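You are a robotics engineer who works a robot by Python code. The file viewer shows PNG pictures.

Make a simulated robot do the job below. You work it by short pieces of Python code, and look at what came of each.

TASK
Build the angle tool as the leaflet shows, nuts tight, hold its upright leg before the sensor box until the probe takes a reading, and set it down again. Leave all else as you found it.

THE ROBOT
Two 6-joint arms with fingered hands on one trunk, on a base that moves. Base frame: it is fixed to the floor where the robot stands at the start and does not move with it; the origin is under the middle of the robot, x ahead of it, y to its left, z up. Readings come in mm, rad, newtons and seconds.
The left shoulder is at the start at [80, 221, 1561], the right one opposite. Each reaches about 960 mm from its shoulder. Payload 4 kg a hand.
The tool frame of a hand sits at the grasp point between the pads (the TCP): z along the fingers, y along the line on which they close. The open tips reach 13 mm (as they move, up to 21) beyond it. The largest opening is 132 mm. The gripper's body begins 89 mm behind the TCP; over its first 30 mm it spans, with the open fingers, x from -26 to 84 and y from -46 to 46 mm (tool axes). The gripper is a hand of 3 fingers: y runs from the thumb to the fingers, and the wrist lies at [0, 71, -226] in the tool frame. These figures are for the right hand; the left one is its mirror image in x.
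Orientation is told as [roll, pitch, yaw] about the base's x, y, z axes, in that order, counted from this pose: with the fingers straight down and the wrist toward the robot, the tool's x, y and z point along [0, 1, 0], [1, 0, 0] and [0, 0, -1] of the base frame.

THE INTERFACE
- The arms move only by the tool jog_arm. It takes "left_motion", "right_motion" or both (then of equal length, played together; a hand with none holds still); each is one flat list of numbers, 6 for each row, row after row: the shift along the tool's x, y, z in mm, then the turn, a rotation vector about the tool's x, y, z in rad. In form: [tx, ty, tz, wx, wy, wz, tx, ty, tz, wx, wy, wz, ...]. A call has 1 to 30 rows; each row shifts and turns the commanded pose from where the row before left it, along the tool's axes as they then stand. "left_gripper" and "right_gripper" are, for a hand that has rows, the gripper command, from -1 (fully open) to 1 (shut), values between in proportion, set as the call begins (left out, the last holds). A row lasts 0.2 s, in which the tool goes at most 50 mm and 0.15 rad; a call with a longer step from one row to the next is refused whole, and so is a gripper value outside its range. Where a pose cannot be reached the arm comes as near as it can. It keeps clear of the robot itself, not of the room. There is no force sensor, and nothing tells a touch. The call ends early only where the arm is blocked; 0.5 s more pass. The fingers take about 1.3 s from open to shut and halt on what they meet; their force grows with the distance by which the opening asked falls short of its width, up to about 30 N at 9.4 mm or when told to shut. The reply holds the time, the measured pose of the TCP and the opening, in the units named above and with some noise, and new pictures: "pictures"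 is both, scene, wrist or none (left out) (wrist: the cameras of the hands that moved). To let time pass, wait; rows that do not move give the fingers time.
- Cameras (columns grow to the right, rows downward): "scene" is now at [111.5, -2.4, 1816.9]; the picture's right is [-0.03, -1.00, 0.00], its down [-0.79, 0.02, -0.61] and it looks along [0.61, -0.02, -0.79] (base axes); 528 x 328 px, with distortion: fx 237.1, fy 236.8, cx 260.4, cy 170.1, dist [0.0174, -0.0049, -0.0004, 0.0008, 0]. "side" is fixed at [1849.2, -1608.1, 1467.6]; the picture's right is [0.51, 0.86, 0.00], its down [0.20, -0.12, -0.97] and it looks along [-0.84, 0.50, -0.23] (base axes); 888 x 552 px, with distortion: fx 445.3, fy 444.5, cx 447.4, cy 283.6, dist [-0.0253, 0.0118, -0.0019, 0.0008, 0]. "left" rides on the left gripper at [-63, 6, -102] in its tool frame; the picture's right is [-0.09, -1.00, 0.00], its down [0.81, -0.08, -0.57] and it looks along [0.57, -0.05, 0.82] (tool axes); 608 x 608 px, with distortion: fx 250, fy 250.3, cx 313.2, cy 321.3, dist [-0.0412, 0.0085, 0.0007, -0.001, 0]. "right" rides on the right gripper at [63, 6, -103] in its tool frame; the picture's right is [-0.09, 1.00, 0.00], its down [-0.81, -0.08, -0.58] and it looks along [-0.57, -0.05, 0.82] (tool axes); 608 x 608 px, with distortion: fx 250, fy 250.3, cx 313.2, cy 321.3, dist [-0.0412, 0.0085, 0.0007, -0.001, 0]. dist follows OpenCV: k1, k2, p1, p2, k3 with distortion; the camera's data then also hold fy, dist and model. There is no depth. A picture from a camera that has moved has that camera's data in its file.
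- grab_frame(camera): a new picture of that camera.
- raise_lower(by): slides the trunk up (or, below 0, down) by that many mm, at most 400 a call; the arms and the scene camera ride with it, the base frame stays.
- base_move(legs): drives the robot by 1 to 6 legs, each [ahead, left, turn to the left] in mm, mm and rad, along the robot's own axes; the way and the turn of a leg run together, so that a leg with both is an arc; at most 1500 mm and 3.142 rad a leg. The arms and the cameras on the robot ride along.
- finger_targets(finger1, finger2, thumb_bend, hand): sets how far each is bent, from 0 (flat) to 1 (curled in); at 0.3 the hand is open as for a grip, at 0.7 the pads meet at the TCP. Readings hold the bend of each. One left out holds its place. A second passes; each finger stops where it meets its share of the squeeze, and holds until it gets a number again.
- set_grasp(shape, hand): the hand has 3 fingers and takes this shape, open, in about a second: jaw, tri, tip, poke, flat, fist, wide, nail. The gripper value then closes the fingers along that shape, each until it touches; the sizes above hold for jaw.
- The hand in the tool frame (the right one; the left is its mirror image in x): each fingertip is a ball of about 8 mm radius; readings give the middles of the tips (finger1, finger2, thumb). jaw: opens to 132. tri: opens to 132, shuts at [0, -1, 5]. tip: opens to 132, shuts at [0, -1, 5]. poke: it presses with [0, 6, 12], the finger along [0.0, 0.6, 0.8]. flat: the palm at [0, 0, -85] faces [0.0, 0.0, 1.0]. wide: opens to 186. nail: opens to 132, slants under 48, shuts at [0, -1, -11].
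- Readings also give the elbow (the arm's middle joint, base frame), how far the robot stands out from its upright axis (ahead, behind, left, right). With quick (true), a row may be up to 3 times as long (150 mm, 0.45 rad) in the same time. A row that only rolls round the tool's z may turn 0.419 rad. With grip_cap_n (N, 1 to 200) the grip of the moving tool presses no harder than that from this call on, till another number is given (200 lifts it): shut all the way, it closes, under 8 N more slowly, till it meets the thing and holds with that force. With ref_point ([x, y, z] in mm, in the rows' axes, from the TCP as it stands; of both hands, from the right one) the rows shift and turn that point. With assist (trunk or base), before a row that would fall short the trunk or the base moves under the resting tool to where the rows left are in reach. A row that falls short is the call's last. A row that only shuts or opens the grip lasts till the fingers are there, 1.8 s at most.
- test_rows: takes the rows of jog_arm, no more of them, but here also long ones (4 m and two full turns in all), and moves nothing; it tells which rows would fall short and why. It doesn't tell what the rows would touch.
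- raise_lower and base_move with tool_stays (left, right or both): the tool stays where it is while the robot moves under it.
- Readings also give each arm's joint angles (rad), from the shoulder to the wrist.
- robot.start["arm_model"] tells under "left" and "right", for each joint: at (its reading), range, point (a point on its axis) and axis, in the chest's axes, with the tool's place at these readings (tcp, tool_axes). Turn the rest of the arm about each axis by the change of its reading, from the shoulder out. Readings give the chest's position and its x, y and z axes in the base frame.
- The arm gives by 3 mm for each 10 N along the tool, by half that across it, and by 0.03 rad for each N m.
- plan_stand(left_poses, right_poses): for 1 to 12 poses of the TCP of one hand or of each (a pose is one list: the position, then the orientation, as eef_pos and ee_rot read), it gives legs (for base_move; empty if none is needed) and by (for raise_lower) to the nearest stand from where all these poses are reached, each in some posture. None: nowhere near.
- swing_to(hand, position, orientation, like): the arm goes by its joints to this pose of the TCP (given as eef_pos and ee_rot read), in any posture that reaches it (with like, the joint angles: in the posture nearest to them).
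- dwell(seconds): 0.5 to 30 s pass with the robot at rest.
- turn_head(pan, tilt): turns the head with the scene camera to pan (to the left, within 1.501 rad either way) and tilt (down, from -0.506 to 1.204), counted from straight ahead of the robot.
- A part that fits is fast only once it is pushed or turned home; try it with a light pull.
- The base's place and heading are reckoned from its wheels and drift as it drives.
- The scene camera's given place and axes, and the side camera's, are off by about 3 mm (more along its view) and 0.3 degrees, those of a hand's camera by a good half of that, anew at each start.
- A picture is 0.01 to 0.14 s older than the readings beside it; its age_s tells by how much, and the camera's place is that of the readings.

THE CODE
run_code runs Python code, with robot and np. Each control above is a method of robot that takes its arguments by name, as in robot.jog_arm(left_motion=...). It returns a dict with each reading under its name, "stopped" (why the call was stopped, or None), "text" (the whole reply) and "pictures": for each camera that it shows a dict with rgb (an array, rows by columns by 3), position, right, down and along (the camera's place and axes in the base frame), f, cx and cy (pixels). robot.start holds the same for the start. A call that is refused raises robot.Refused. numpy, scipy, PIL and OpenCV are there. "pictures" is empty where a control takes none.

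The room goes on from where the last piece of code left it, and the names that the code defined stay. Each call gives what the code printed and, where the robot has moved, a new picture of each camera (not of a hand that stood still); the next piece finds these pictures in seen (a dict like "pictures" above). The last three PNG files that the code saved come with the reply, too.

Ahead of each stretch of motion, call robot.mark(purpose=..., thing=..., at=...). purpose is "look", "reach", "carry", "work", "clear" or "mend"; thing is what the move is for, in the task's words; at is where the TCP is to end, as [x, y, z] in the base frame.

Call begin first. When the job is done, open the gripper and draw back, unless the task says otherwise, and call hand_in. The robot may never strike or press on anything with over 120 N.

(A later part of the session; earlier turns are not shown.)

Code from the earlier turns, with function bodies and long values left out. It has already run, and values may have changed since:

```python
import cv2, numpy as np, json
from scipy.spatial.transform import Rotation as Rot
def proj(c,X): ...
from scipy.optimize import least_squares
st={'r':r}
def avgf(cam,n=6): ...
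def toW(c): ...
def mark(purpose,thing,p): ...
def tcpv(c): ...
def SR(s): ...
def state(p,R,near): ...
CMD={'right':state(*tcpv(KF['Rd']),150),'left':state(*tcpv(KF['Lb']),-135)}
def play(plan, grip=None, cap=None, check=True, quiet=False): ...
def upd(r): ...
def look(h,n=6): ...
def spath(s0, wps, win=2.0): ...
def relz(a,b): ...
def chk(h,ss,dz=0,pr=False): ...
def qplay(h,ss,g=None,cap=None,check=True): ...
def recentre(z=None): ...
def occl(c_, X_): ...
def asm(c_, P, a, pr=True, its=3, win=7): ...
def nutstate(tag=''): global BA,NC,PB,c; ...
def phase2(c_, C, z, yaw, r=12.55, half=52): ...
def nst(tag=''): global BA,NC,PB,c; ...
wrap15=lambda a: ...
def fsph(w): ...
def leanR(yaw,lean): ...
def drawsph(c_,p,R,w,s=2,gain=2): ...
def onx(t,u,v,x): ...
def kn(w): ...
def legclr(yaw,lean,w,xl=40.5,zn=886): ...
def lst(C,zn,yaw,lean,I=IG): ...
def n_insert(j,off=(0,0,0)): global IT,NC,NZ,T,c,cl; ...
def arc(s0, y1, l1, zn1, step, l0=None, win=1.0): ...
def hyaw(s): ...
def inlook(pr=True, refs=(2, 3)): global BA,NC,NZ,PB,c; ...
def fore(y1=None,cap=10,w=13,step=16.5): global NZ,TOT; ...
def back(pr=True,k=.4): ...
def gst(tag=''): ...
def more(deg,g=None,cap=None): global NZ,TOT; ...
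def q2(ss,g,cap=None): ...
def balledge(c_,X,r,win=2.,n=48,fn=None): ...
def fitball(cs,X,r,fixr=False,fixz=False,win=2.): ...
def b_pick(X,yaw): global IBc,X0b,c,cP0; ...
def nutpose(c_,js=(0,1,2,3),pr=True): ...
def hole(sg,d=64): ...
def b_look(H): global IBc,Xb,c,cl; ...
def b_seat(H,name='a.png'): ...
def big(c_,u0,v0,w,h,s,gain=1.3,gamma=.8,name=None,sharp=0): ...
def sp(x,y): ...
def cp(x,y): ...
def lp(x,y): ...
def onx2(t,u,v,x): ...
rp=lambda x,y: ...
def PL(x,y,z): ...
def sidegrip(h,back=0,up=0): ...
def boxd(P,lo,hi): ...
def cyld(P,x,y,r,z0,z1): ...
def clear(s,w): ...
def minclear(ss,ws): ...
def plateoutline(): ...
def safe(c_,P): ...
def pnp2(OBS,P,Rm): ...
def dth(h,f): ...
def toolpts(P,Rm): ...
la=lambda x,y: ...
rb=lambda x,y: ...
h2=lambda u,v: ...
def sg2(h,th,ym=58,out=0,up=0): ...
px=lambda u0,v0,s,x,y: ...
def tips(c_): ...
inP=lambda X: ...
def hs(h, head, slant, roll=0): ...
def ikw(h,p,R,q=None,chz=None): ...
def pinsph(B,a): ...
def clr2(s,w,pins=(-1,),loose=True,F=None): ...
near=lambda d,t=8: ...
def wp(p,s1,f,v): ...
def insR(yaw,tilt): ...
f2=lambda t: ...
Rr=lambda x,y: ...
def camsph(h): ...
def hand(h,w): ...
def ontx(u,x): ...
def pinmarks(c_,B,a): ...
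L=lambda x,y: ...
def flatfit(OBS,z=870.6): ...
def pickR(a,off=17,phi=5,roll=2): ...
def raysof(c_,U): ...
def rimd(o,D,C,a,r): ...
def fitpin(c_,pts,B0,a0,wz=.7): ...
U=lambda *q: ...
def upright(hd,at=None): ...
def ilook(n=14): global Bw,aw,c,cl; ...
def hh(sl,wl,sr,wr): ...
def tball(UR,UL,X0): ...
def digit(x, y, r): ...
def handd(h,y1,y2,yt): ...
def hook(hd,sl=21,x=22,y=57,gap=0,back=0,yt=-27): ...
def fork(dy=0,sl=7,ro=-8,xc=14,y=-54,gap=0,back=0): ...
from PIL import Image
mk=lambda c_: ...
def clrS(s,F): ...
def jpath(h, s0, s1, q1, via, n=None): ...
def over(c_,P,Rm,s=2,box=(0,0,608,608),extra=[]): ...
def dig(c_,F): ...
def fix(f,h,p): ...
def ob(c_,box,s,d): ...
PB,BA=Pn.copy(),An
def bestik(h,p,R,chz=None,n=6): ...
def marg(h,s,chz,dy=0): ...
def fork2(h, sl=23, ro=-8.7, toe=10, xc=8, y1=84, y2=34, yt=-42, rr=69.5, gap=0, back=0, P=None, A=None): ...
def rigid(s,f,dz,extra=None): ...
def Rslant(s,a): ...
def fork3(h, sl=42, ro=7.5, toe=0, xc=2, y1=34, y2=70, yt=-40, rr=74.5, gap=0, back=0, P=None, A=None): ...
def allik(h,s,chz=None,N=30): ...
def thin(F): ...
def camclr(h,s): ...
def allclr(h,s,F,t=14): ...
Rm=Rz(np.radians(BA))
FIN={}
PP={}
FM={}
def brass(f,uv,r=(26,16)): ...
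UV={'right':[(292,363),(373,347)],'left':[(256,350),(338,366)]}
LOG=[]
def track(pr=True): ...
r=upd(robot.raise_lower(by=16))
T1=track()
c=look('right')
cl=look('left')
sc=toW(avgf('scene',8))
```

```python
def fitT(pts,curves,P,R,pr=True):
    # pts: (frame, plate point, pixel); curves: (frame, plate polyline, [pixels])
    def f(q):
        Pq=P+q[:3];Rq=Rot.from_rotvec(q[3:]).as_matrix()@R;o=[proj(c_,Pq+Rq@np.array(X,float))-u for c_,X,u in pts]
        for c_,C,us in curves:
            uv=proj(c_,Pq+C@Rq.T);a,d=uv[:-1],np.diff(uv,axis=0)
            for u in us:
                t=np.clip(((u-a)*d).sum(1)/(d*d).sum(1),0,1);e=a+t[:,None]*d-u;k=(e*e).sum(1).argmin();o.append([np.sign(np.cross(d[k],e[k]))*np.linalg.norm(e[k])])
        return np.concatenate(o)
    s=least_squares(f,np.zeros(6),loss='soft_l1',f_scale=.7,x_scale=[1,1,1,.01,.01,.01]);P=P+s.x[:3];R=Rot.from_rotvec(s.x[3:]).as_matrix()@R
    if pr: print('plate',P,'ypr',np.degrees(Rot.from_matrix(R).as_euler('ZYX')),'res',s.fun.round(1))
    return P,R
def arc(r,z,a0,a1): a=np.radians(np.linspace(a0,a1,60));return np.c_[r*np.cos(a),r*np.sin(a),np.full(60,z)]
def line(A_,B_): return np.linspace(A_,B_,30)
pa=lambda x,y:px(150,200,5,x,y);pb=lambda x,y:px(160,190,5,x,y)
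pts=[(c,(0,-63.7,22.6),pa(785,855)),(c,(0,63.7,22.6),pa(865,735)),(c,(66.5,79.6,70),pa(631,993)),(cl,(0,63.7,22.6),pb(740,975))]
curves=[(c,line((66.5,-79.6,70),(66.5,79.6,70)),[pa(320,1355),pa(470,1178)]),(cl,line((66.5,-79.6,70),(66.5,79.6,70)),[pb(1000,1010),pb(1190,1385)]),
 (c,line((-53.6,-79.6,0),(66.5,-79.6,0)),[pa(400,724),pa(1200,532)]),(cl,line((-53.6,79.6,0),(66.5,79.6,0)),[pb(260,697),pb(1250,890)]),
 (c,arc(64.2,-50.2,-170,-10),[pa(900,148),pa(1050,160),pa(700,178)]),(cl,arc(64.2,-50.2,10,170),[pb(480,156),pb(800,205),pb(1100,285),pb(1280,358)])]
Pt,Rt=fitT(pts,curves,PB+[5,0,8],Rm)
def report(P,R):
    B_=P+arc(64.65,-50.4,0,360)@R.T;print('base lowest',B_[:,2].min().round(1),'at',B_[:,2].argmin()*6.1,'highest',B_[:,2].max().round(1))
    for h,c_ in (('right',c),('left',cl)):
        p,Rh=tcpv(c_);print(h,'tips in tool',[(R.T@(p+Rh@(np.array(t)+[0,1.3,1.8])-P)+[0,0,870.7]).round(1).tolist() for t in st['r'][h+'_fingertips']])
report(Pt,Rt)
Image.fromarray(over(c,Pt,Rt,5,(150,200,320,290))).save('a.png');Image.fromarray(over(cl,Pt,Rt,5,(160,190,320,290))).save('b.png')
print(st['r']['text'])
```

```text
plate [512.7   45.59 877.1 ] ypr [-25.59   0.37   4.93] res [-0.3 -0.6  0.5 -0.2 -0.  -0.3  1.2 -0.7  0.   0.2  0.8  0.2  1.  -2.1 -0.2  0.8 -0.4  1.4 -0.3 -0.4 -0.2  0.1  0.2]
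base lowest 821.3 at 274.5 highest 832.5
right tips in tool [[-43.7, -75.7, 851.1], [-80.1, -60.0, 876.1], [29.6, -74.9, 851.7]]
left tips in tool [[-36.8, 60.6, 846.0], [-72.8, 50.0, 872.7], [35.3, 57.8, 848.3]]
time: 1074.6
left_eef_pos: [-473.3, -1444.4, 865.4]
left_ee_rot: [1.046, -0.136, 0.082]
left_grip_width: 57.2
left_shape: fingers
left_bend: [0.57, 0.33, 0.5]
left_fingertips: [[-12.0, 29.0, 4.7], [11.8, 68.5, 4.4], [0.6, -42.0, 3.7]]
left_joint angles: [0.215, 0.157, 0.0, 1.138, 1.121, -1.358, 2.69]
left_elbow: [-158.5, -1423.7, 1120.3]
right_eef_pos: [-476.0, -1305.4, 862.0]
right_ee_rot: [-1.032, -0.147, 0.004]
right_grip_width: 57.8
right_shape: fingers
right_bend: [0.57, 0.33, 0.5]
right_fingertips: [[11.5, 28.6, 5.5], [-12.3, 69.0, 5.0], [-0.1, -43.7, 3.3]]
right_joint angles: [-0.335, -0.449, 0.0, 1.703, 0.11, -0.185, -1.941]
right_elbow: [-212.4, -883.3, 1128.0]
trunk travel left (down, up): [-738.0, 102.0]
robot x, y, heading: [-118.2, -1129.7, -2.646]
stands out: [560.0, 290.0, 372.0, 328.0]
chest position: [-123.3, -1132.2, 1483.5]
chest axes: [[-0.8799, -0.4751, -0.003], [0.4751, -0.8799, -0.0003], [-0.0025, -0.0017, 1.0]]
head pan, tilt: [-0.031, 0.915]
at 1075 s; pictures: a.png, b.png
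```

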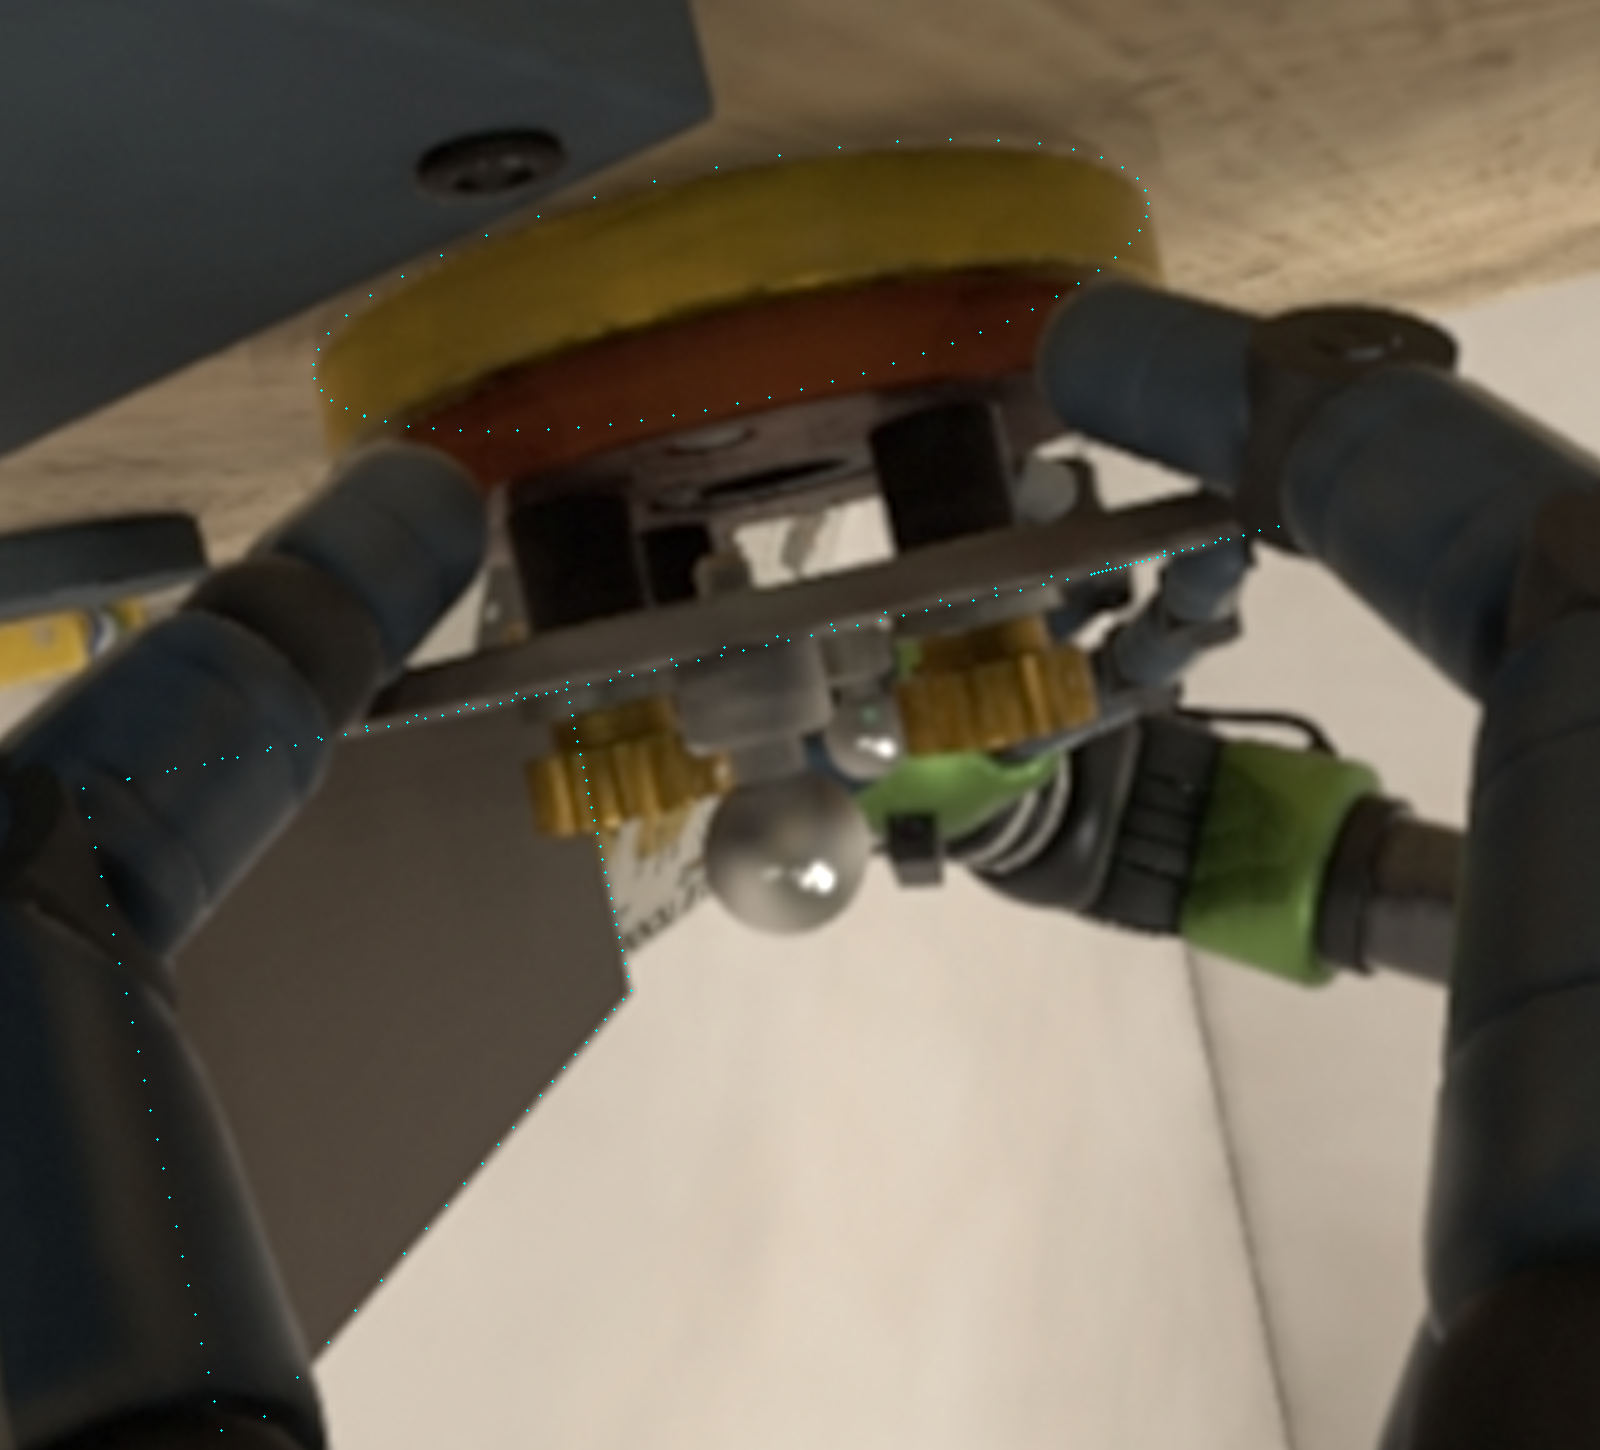

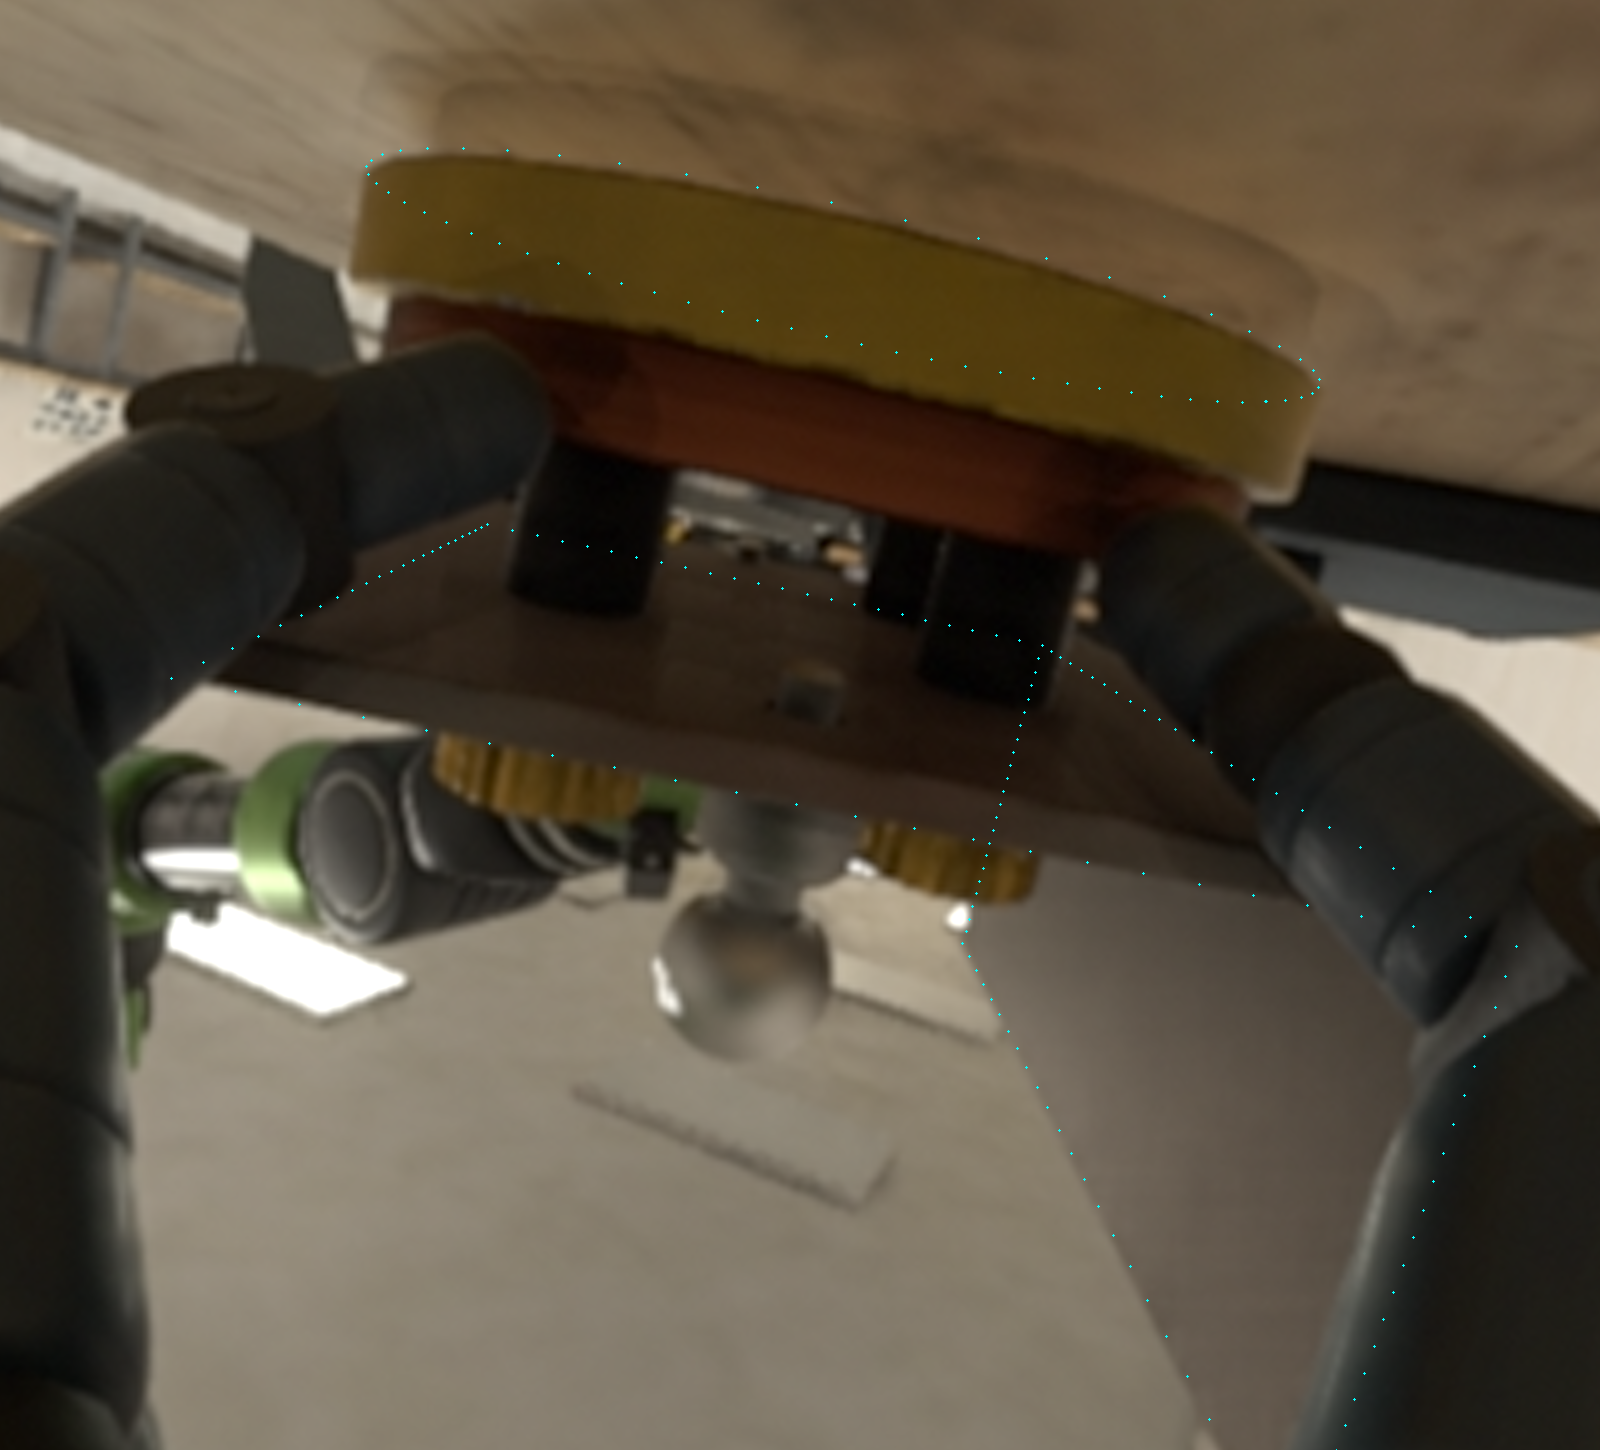

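```python
def actual(h,c_): return tcpv(c_)
def corr(h,c_,target,g=1.):
    # new command that moves the measured pose onto the target
    p,R=tcpv(c_);dR=Rot.from_rotvec(g*Rot.from_matrix(SR(target)@R.T).as_rotvec()).as_matrix()
    return state(CMD[h][:3]+g*(target[:3]-p),dR@SR(CMD[h]),CMD[h][3])
TG={h:FIN[h]+[0,0,16,0,0,0] for h in CMD}
NEW={'right':corr('right',c,TG['right']),'left':corr('left',cl,TG['left'])}
for h in CMD: print(h,NEW[h]-CMD[h])
mark('carry','angle tool',TG['right'][:3])
play({h:spath(CMD[h],[wp(NEW[h][:3],NEW[h],1,3)]) for h in CMD})
for i in range(4): track()
c=look('right');cl=look('left')
for h,c_ in (('right',c),('left',cl)): print(h,'actual-target',state(*tcpv(c_),TG[h][3])-TG[h])
big(c,150,200,320,290,5,gain=2,gamma=.75,name='a.png');big(cl,160,190,320,290,5,gain=2.2,gamma=.75,name='b.png')
sc=toW(avgf('scene',8));big(sc,190,190,120,100,12,gain=1.8,name='c.png');
```

```text
right [ 6.7   2.72  7.7   1.32  0.61 -0.82]
left [-4.11 -4.45  0.79 -0.52  0.25 -0.33]
right t 1076.9 cmd [482.41 -11.79 875.79 160.35  58.34 -21.33] read-cmd [-8.19 -4.06 -8.59 -1.31 -0.55  1.12] w 58.5 tips [[12.5, 29.7, 5.6], [-12.3, 69.0, 5.0], [-0.1, -43.7, 3.3]]
left t 1076.9 cmd [527.27  95.88 868.87 173.17 -56.61  23.55] read-cmd [ 6.72 10.11 -1.37  1.22 -0.94 -0.16] w 58.2 tips [[-12.7, 27.8, 4.9], [11.8, 68.5, 4.4], [0.4, -43.8, 3.7]]
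[272.5 351.4 348.9 336.3 267.8 351.  351.5 366.9] [639. 748. 521. 401.]
[272.6 351.4 348.9 336.2 267.8 351.  351.6 367. ] [639. 745. 518. 404.]
[272.6 351.4 349.  336.3 267.8 351.  351.6 366.9] [641. 738. 519. 402.]
[272.6 351.3 348.9 336.2 267.8 351.  351.6 367. ] [639. 748. 520. 403.]
loc n 27 err [0.05 0.17] sd [0.28 0.35 0.31 1.59 1.74 1.68]
vis right [472.76 -16.02 867.7 ] [-59.63  -7.55 151.99] d [ 0.29 -1.04  0.64  2.12 -0.15 -0.15]
loc n 110 err [0.08 0.18] sd [0.13 0.12 0.11 0.86 0.33 0.95]
vis left [534.27 104.2  868.38] [ 60.11  -7.35 157.17] d [-0.75 -2.09  0.32 -0.39 -0.2   0.43]
right actual-target [-2.95 -1.51 -0.39 -0.11 -0.03  0.23]
left actual-target [ 2.89  3.87  0.29  0.61 -0.59 -0.6 ]
at 1077 s; pictures: scene, right, side, a.png, b.png, c.png
```

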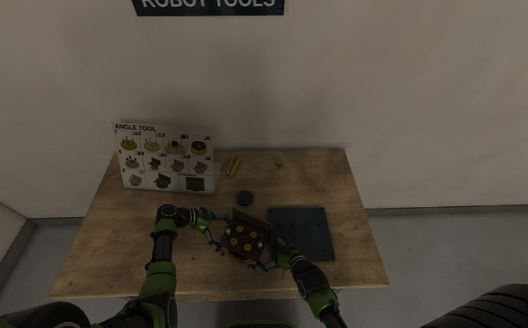

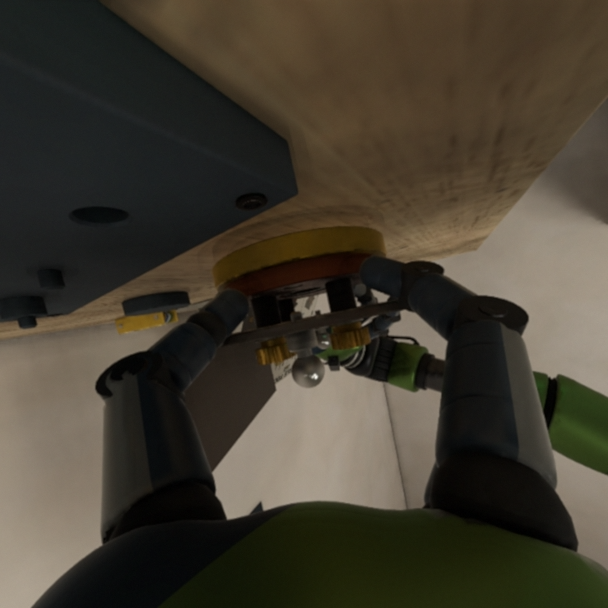

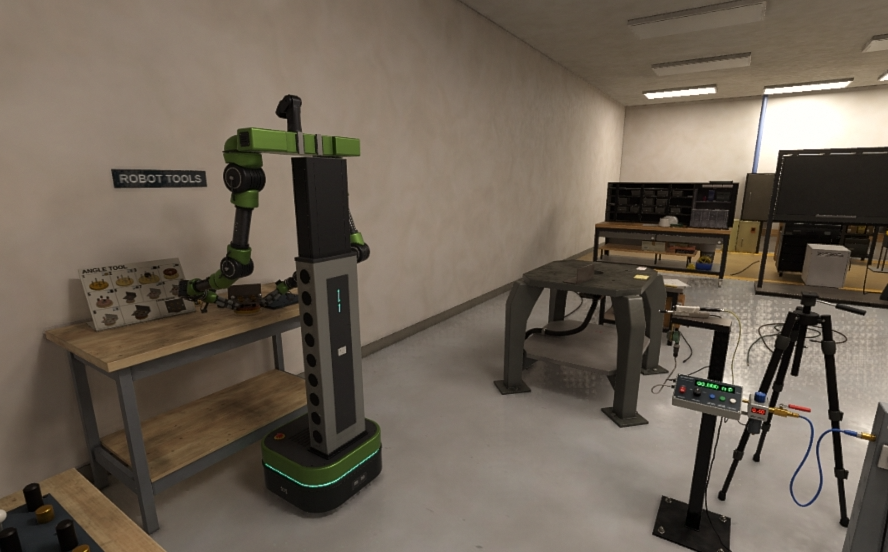

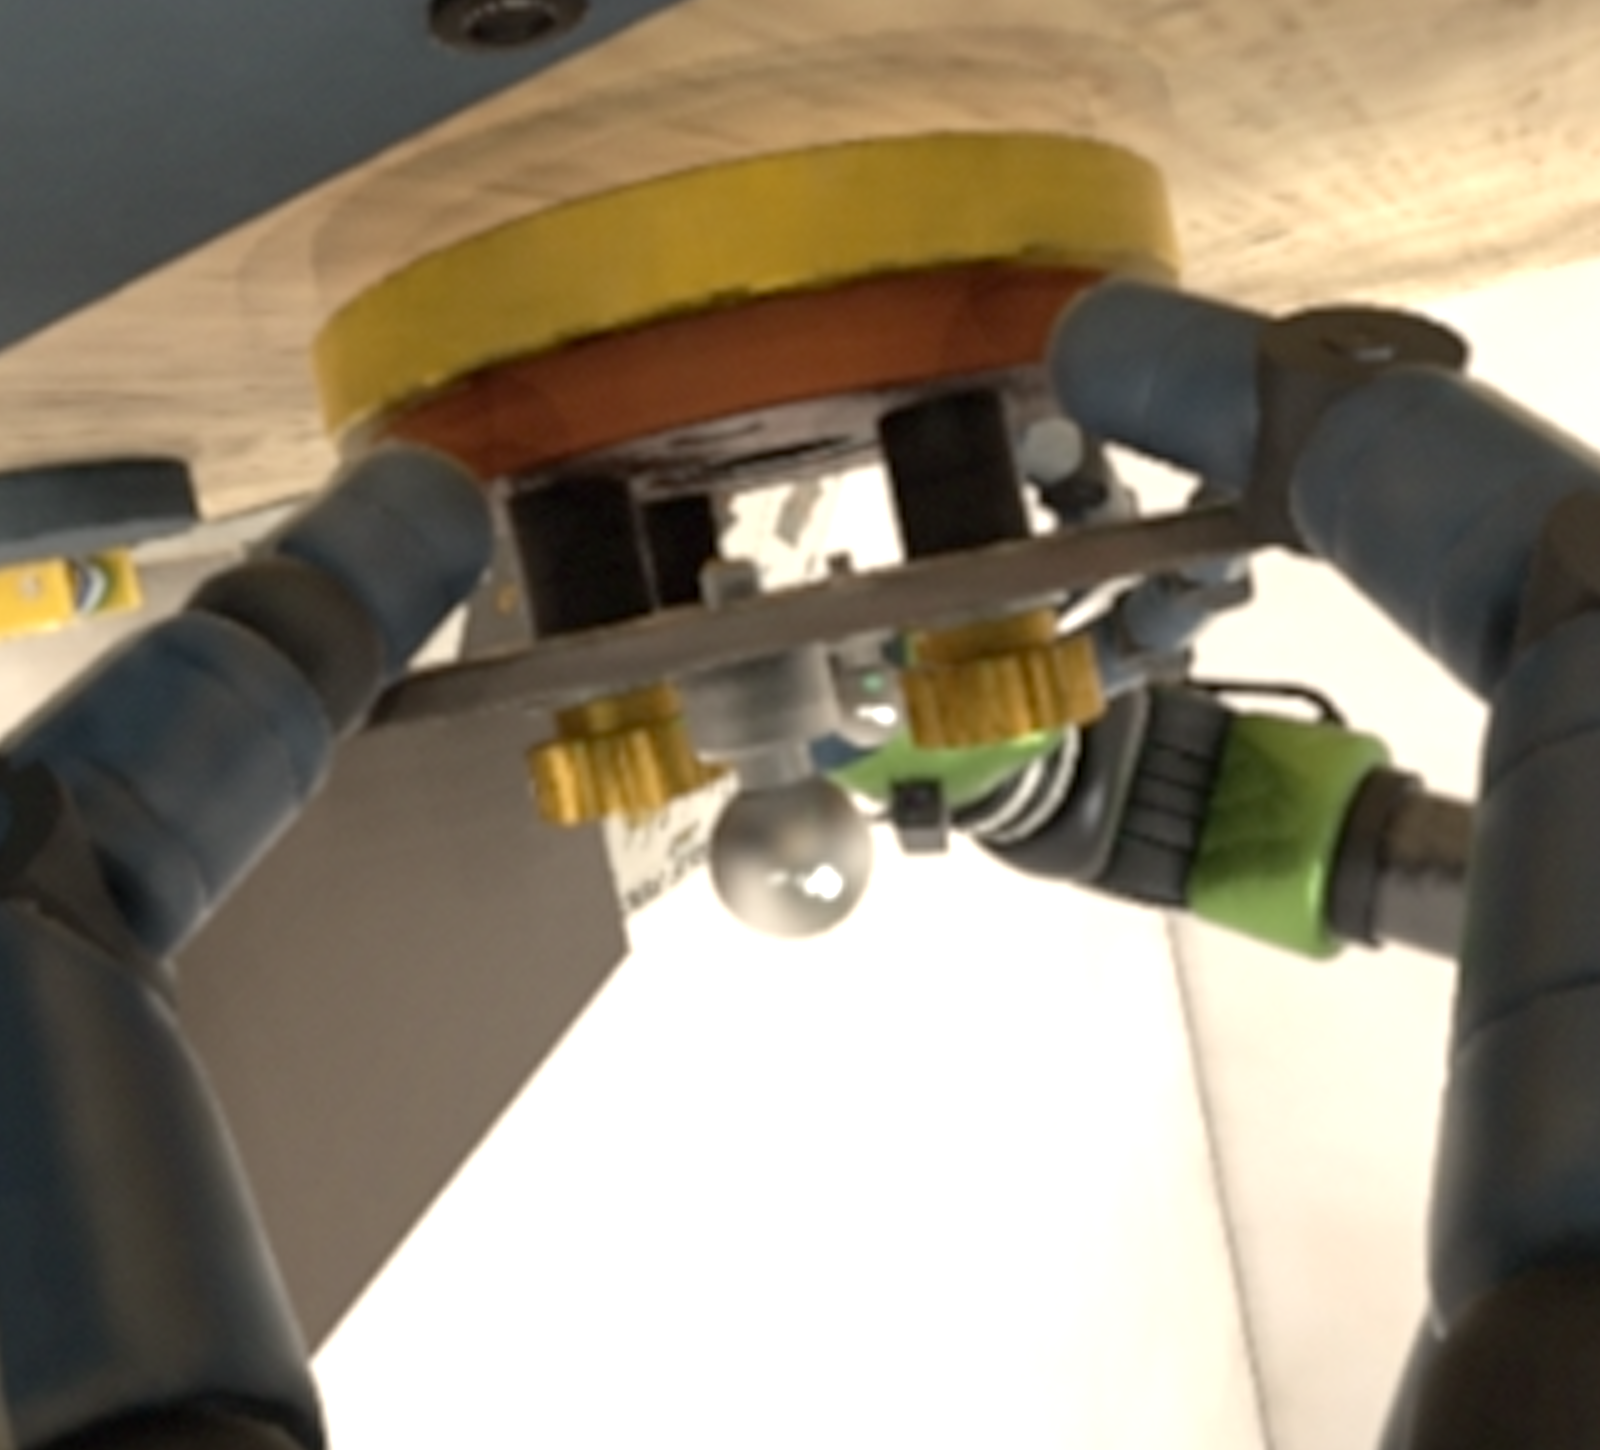

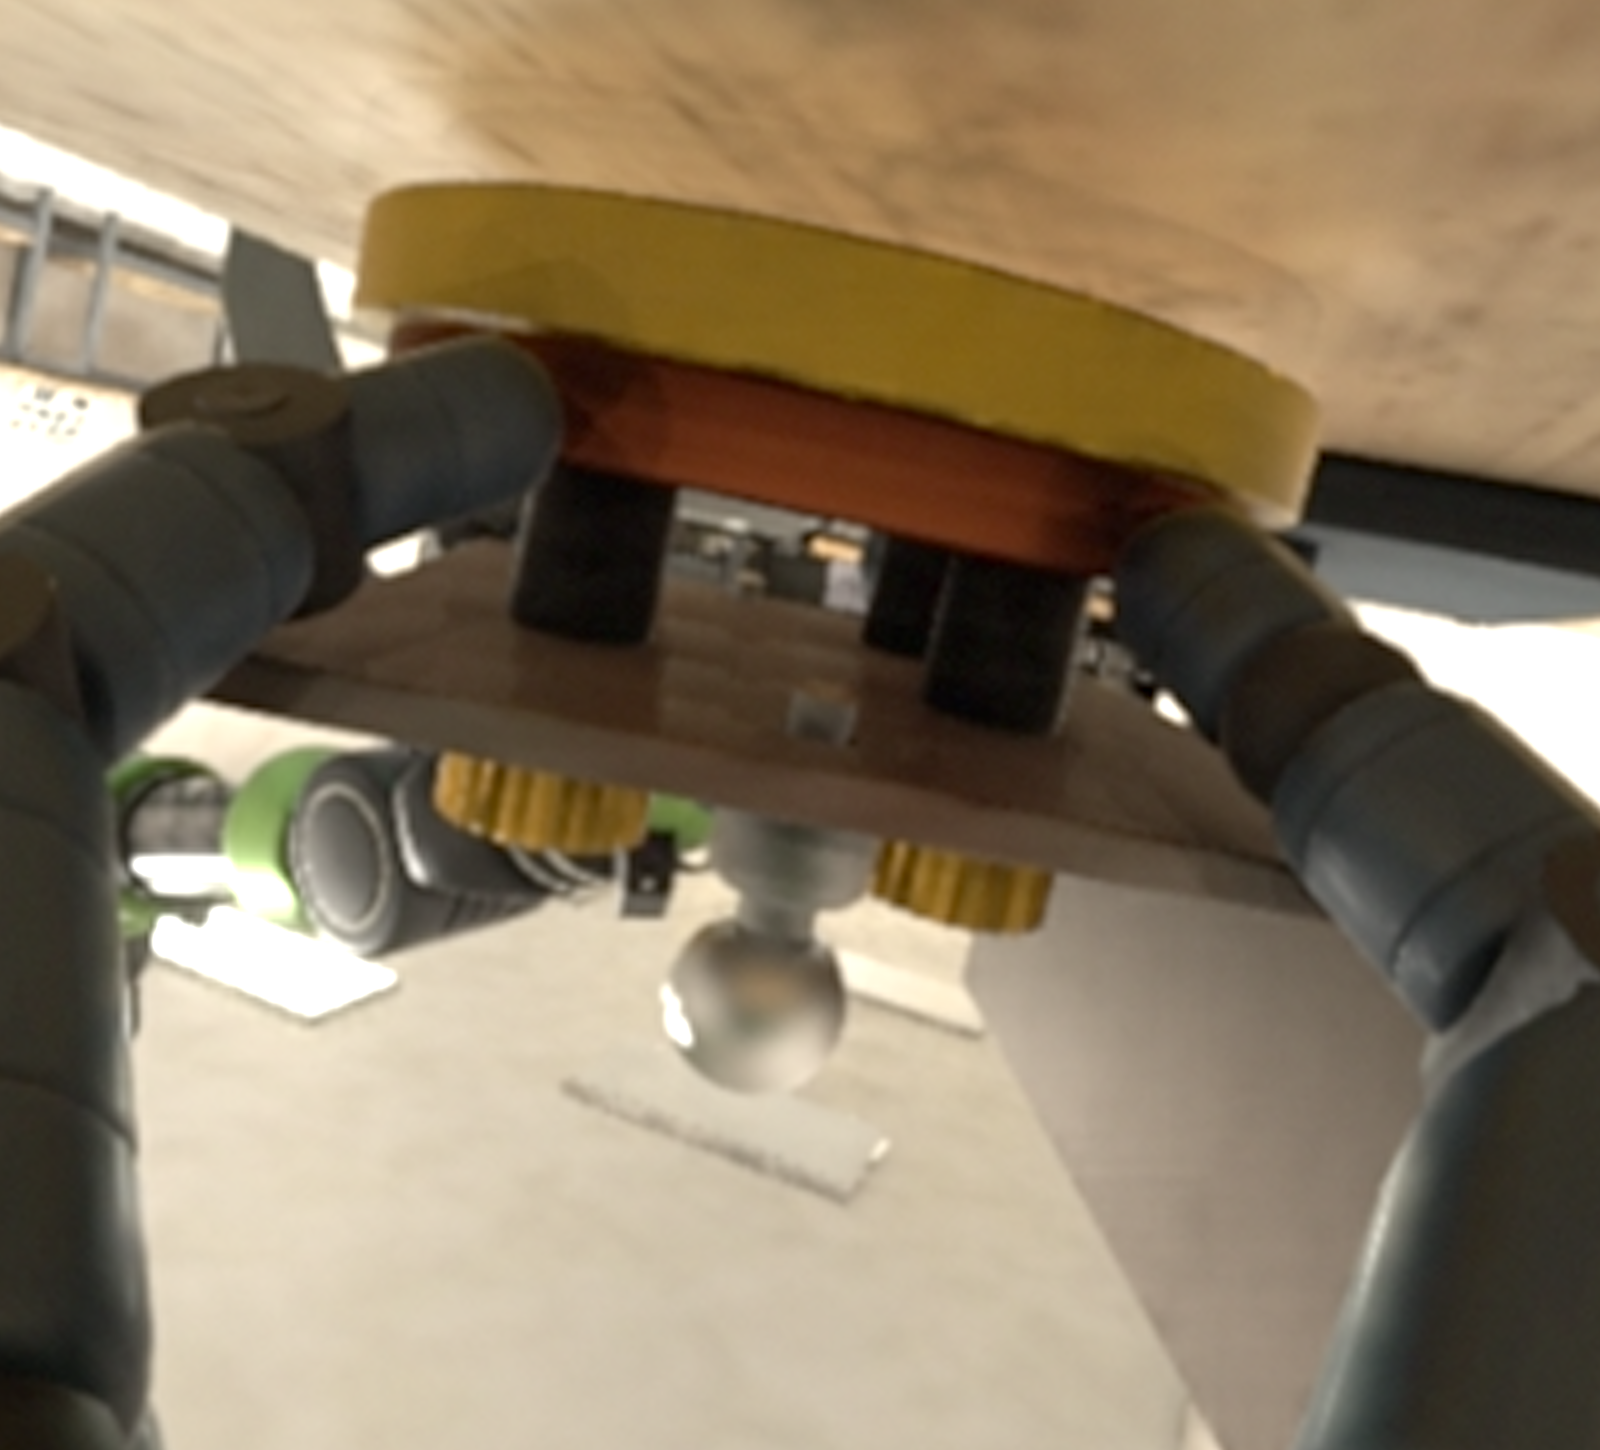

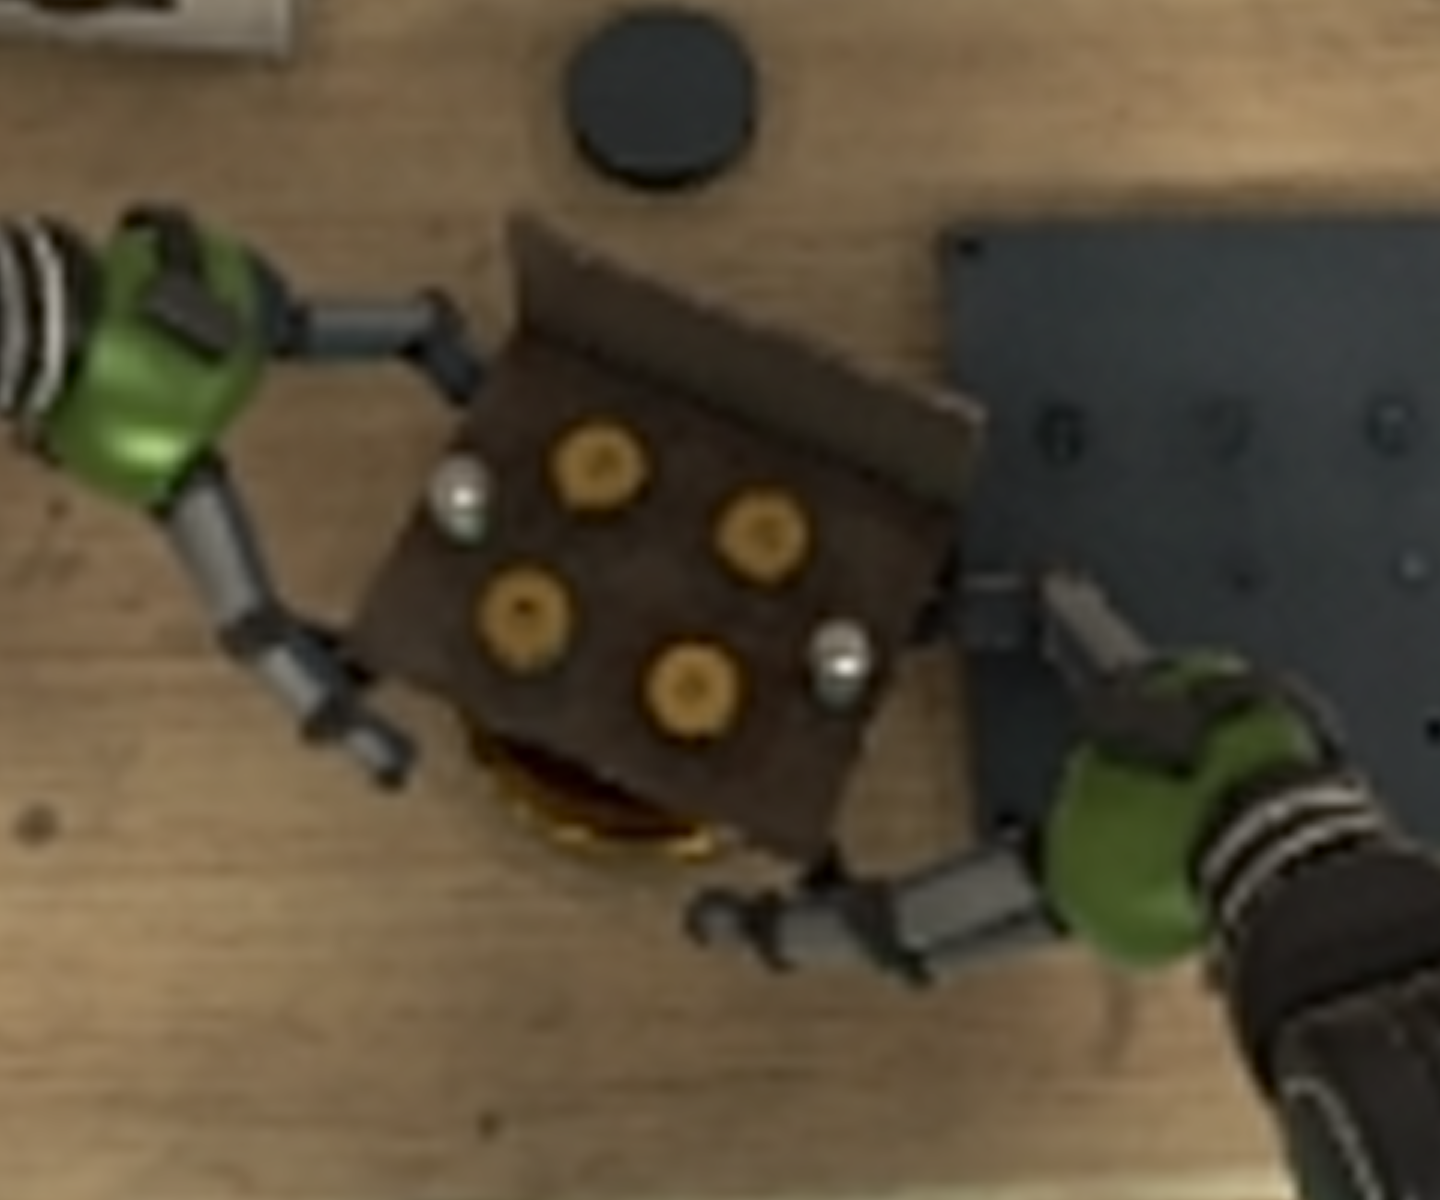

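```python
pts=[(c,(0,-63.7,22.6),pa(790,856)),(c,(66.5,79.6,70),pa(631,950)),(cl,(0,63.7,22.6),pb(753,1004)),(cl,(66.5,-79.6,70),pb(968,975))]
curves=[(c,line((66.5,-79.6,70),(66.5,79.6,70)),[pa(315,1352),pa(470,1154)]),(cl,line((66.5,-79.6,70),(66.5,79.6,70)),[pb(1040,1115),pb(1220,1440)]),
 (c,line((-53.6,-79.6,0),(66.5,-79.6,0)),[pa(380,730),pa(1230,553)]),(cl,line((-53.6,79.6,0),(66.5,79.6,0)),[pb(220,705),pb(1290,915)]),
 (c,arc(64.2,-50.2,-170,-10),[pa(940,131),pa(1090,145),pa(700,165),pa(450,250)]),(cl,arc(64.2,-50.2,10,170),[pb(480,182),pb(800,225),pb(1100,303),pb(1280,378)])]
Pt,Rt=fitT(pts,curves,Pt,Rt);report(Pt,Rt)
for h,c_ in (('right',c),('left',cl)):
    p,Rh=tcpv(c_);F=handd(h,*[t[1] for t in st['r'][h+'_fingertips']]);Q=(p+F[:,:3]@Rh.T-Pt)@Rt+[0,0,870.7]
    print(h,'finger',Q[[0,3,6,10,13]].round(0).tolist(),'\n    thumb',Q[[42,45,48,52,55]].round(0).tolist(),'\n    upper',Q[[21,27,34]].round(0).tolist())
Image.fromarray(over(c,Pt,Rt,4,(150,200,320,290))).save('a.png');Image.fromarray(over(cl,Pt,Rt,4,(160,190,320,290))).save('b.png')
```

```text
plate [513.82  45.97 882.39] ypr [-24.81   0.12   2.68] res [-0.4 -0.3  0.2  0.5  0.4 -0.9 -0.8  1.3 -0.2  0.2  0.3  0.4  0.2 -0.8  0.9  0.2 -0.3  1.5 -0.3  1.2 -0.1  0.1  0.3  0.5]
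base lowest 829.0 at 274.5 highest 835.1
right tips in tool [[-43.8, -72.7, 849.0], [-79.2, -57.5, 874.9], [30.7, -72.4, 851.4]]
left tips in tool [[-36.5, 59.7, 843.3], [-73.8, 47.9, 870.3], [36.2, 56.8, 846.3]]
right finger [[-44.0, -73.0, 850.0], [-51.0, -79.0, 855.0], [-57.0, -86.0, 860.0], [-61.0, -99.0, 869.0], [-65.0, -111.0, 878.0]] 
    thumb [[30.0, -71.0, 850.0], [35.0, -79.0, 855.0], [40.0, -86.0, 859.0], [43.0, -99.0, 866.0], [45.0, -111.0, 874.0]] 
    upper [[-80.0, -58.0, 875.0], [-82.0, -73.0, 885.0], [-78.0, -97.0, 900.0]]
left finger [[-37.0, 59.0, 844.0], [-44.0, 66.0, 849.0], [-50.0, 73.0, 853.0], [-54.0, 87.0, 861.0], [-59.0, 100.0, 868.0]] 
    thumb [[36.0, 56.0, 845.0], [41.0, 64.0, 849.0], [46.0, 72.0, 852.0], [49.0, 85.0, 858.0], [51.0, 98.0, 865.0]] 
    upper [[-74.0, 47.0, 870.0], [-76.0, 64.0, 879.0], [-72.0, 89.0, 892.0]]
at 1077 s; pictures: a.png, b.png
```

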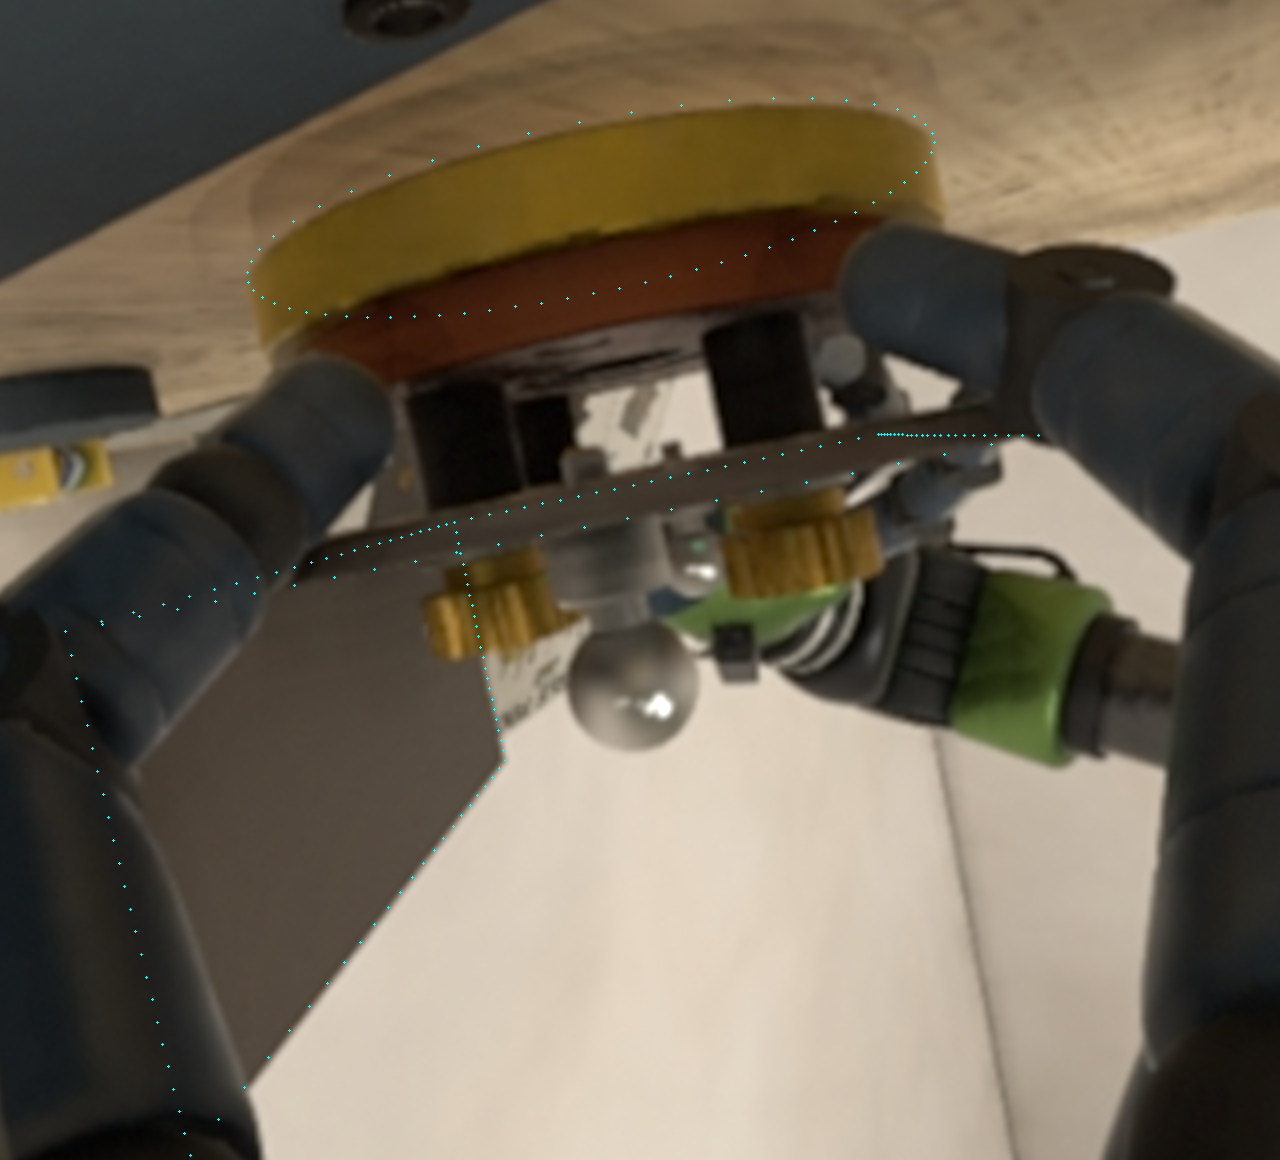

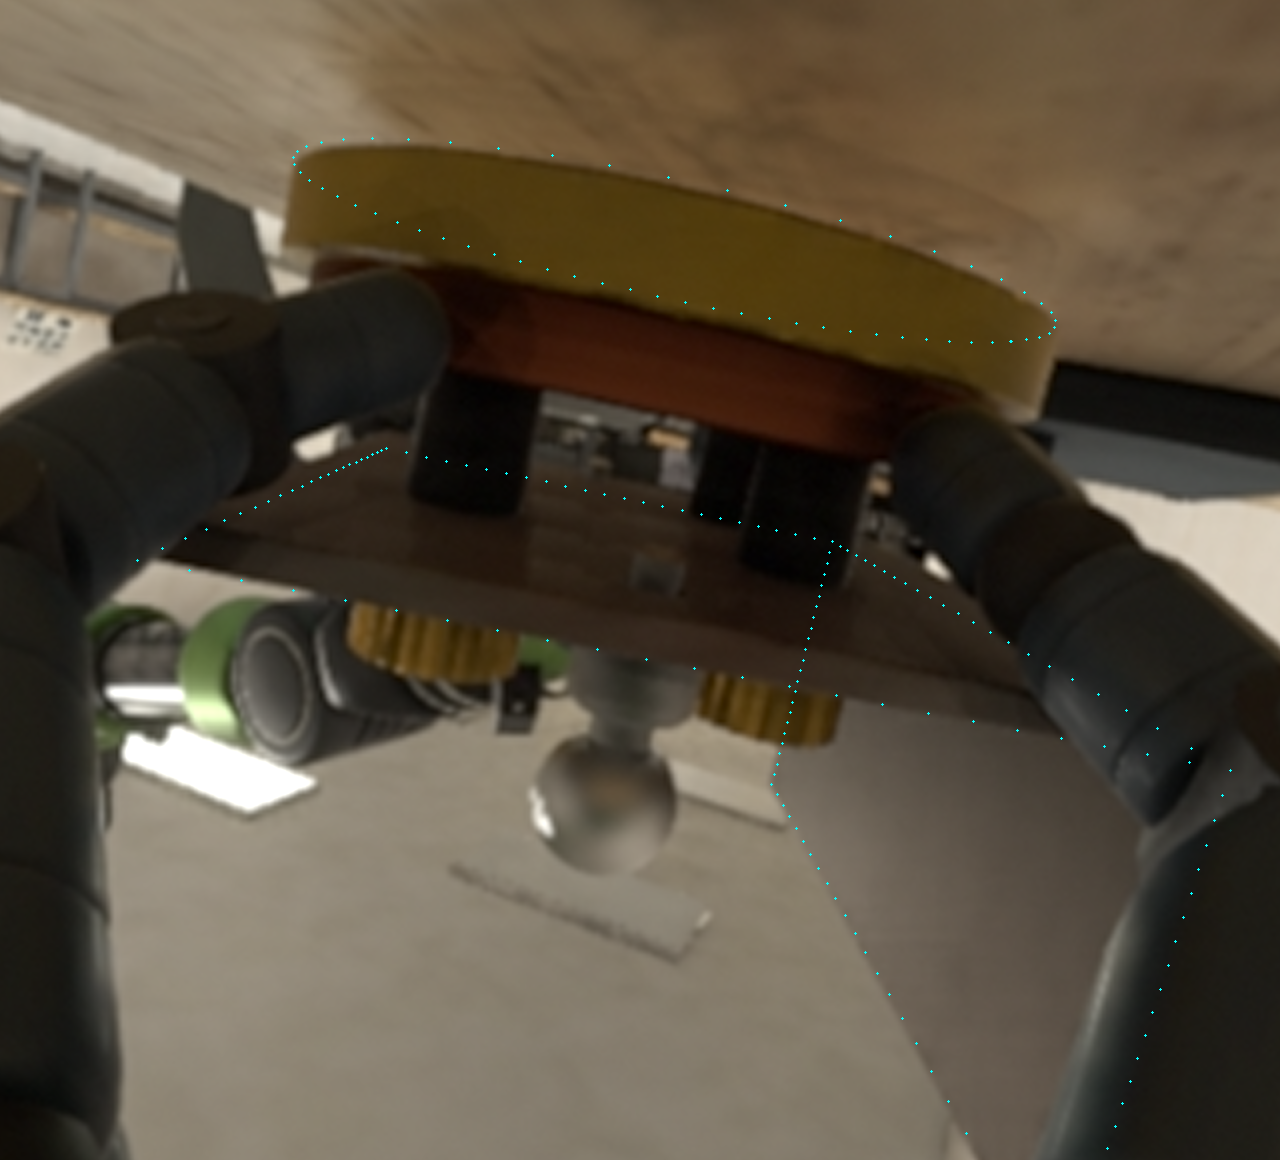

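```python
ey=Rt[:,1]*[1,1,0];ex=Rt[:,0]*[1,1,0]
NEW={'right':CMD['right']+np.r_[ey*8+ex*4,0,0,0],'left':CMD['left']+np.r_[-ey*6-ex*1,0,0,0]}
mark('carry','angle tool',NEW['right'][:3])
play({h:spath(CMD[h],[wp(NEW[h][:3],NEW[h],1,2.5)]) for h in CMD})
for i in range(3): track()
c=look('right');cl=look('left')
for h,c_ in (('right',c),('left',cl)): print(h,'actual-target',state(*tcpv(c_),TG[h][3])-TG[h],'actual-cmd',state(*tcpv(c_),TG[h][3])-CMD[h])
big(c,150,200,320,290,5,gain=2,gamma=.75,name='a.png');big(cl,160,190,320,290,5,gain=2.2,gamma=.75,name='b.png')
sc=toW(avgf('scene',8));big(sc,190,190,120,100,8,gain=1.8,name='c.png');
```

```text
right t 1078.6 cmd [489.4   -6.21 875.79 160.35  58.34 -21.33] read-cmd [-12.24  -7.59 -10.19  -1.5   -0.59   0.68] w 59.5 tips [[11.9, 32.0, 4.5], [-12.3, 69.0, 5.0], [0.4, -41.3, 4.2]]
left t 1078.6 cmd [523.85  90.86 868.87 173.17 -56.61  23.55] read-cmd [10.93 11.75  0.43  1.49 -0.85 -1.05] w 58.0 tips [[-12.3, 29.6, 5.2], [11.8, 68.5, 4.4], [0.5, -42.9, 2.5]]
[273.8 354.9 351.5 340.8 265.5 356.5 351.4 371.1] [655. 770. 365. 284.]
[273.8 354.9 351.6 340.9 265.5 356.5 351.4 371.1] [658. 760. 367. 283.]
[273.9 354.9 351.4 340.7 265.6 356.5 351.4 371.1] [653. 773. 365. 283.]
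loc n 29 err [0.06 0.2 ] sd [0.25 0.31 0.29 1.54 1.58 1.59]
vis right [476.11 -13.71 865.78] [-59.63  -7.62 151.76] d [ 0.82 -0.58 -0.86  0.71 -0.89  0.3 ]
loc n 114 err [0.1  0.18] sd [0.13 0.12 0.11 0.86 0.34 0.9 ]
vis left [535.18 102.16 869.79] [ 59.84  -7.12 158.12] d [-0.09 -1.26  0.67 -1.83  0.1   0.66]
right actual-target [ 0.4   0.8  -2.3  -0.31 -0.06  0.07] actual-cmd [-13.29  -7.5  -10.01  -1.63  -0.67   0.89]
left actual-target [ 3.8   1.84  1.71  0.86 -0.53 -1.54] actual-cmd [11.33 11.31  0.92  1.38 -0.78 -1.21]
at 1079 s; pictures: scene, right, side, a.png, b.png, c.png
```

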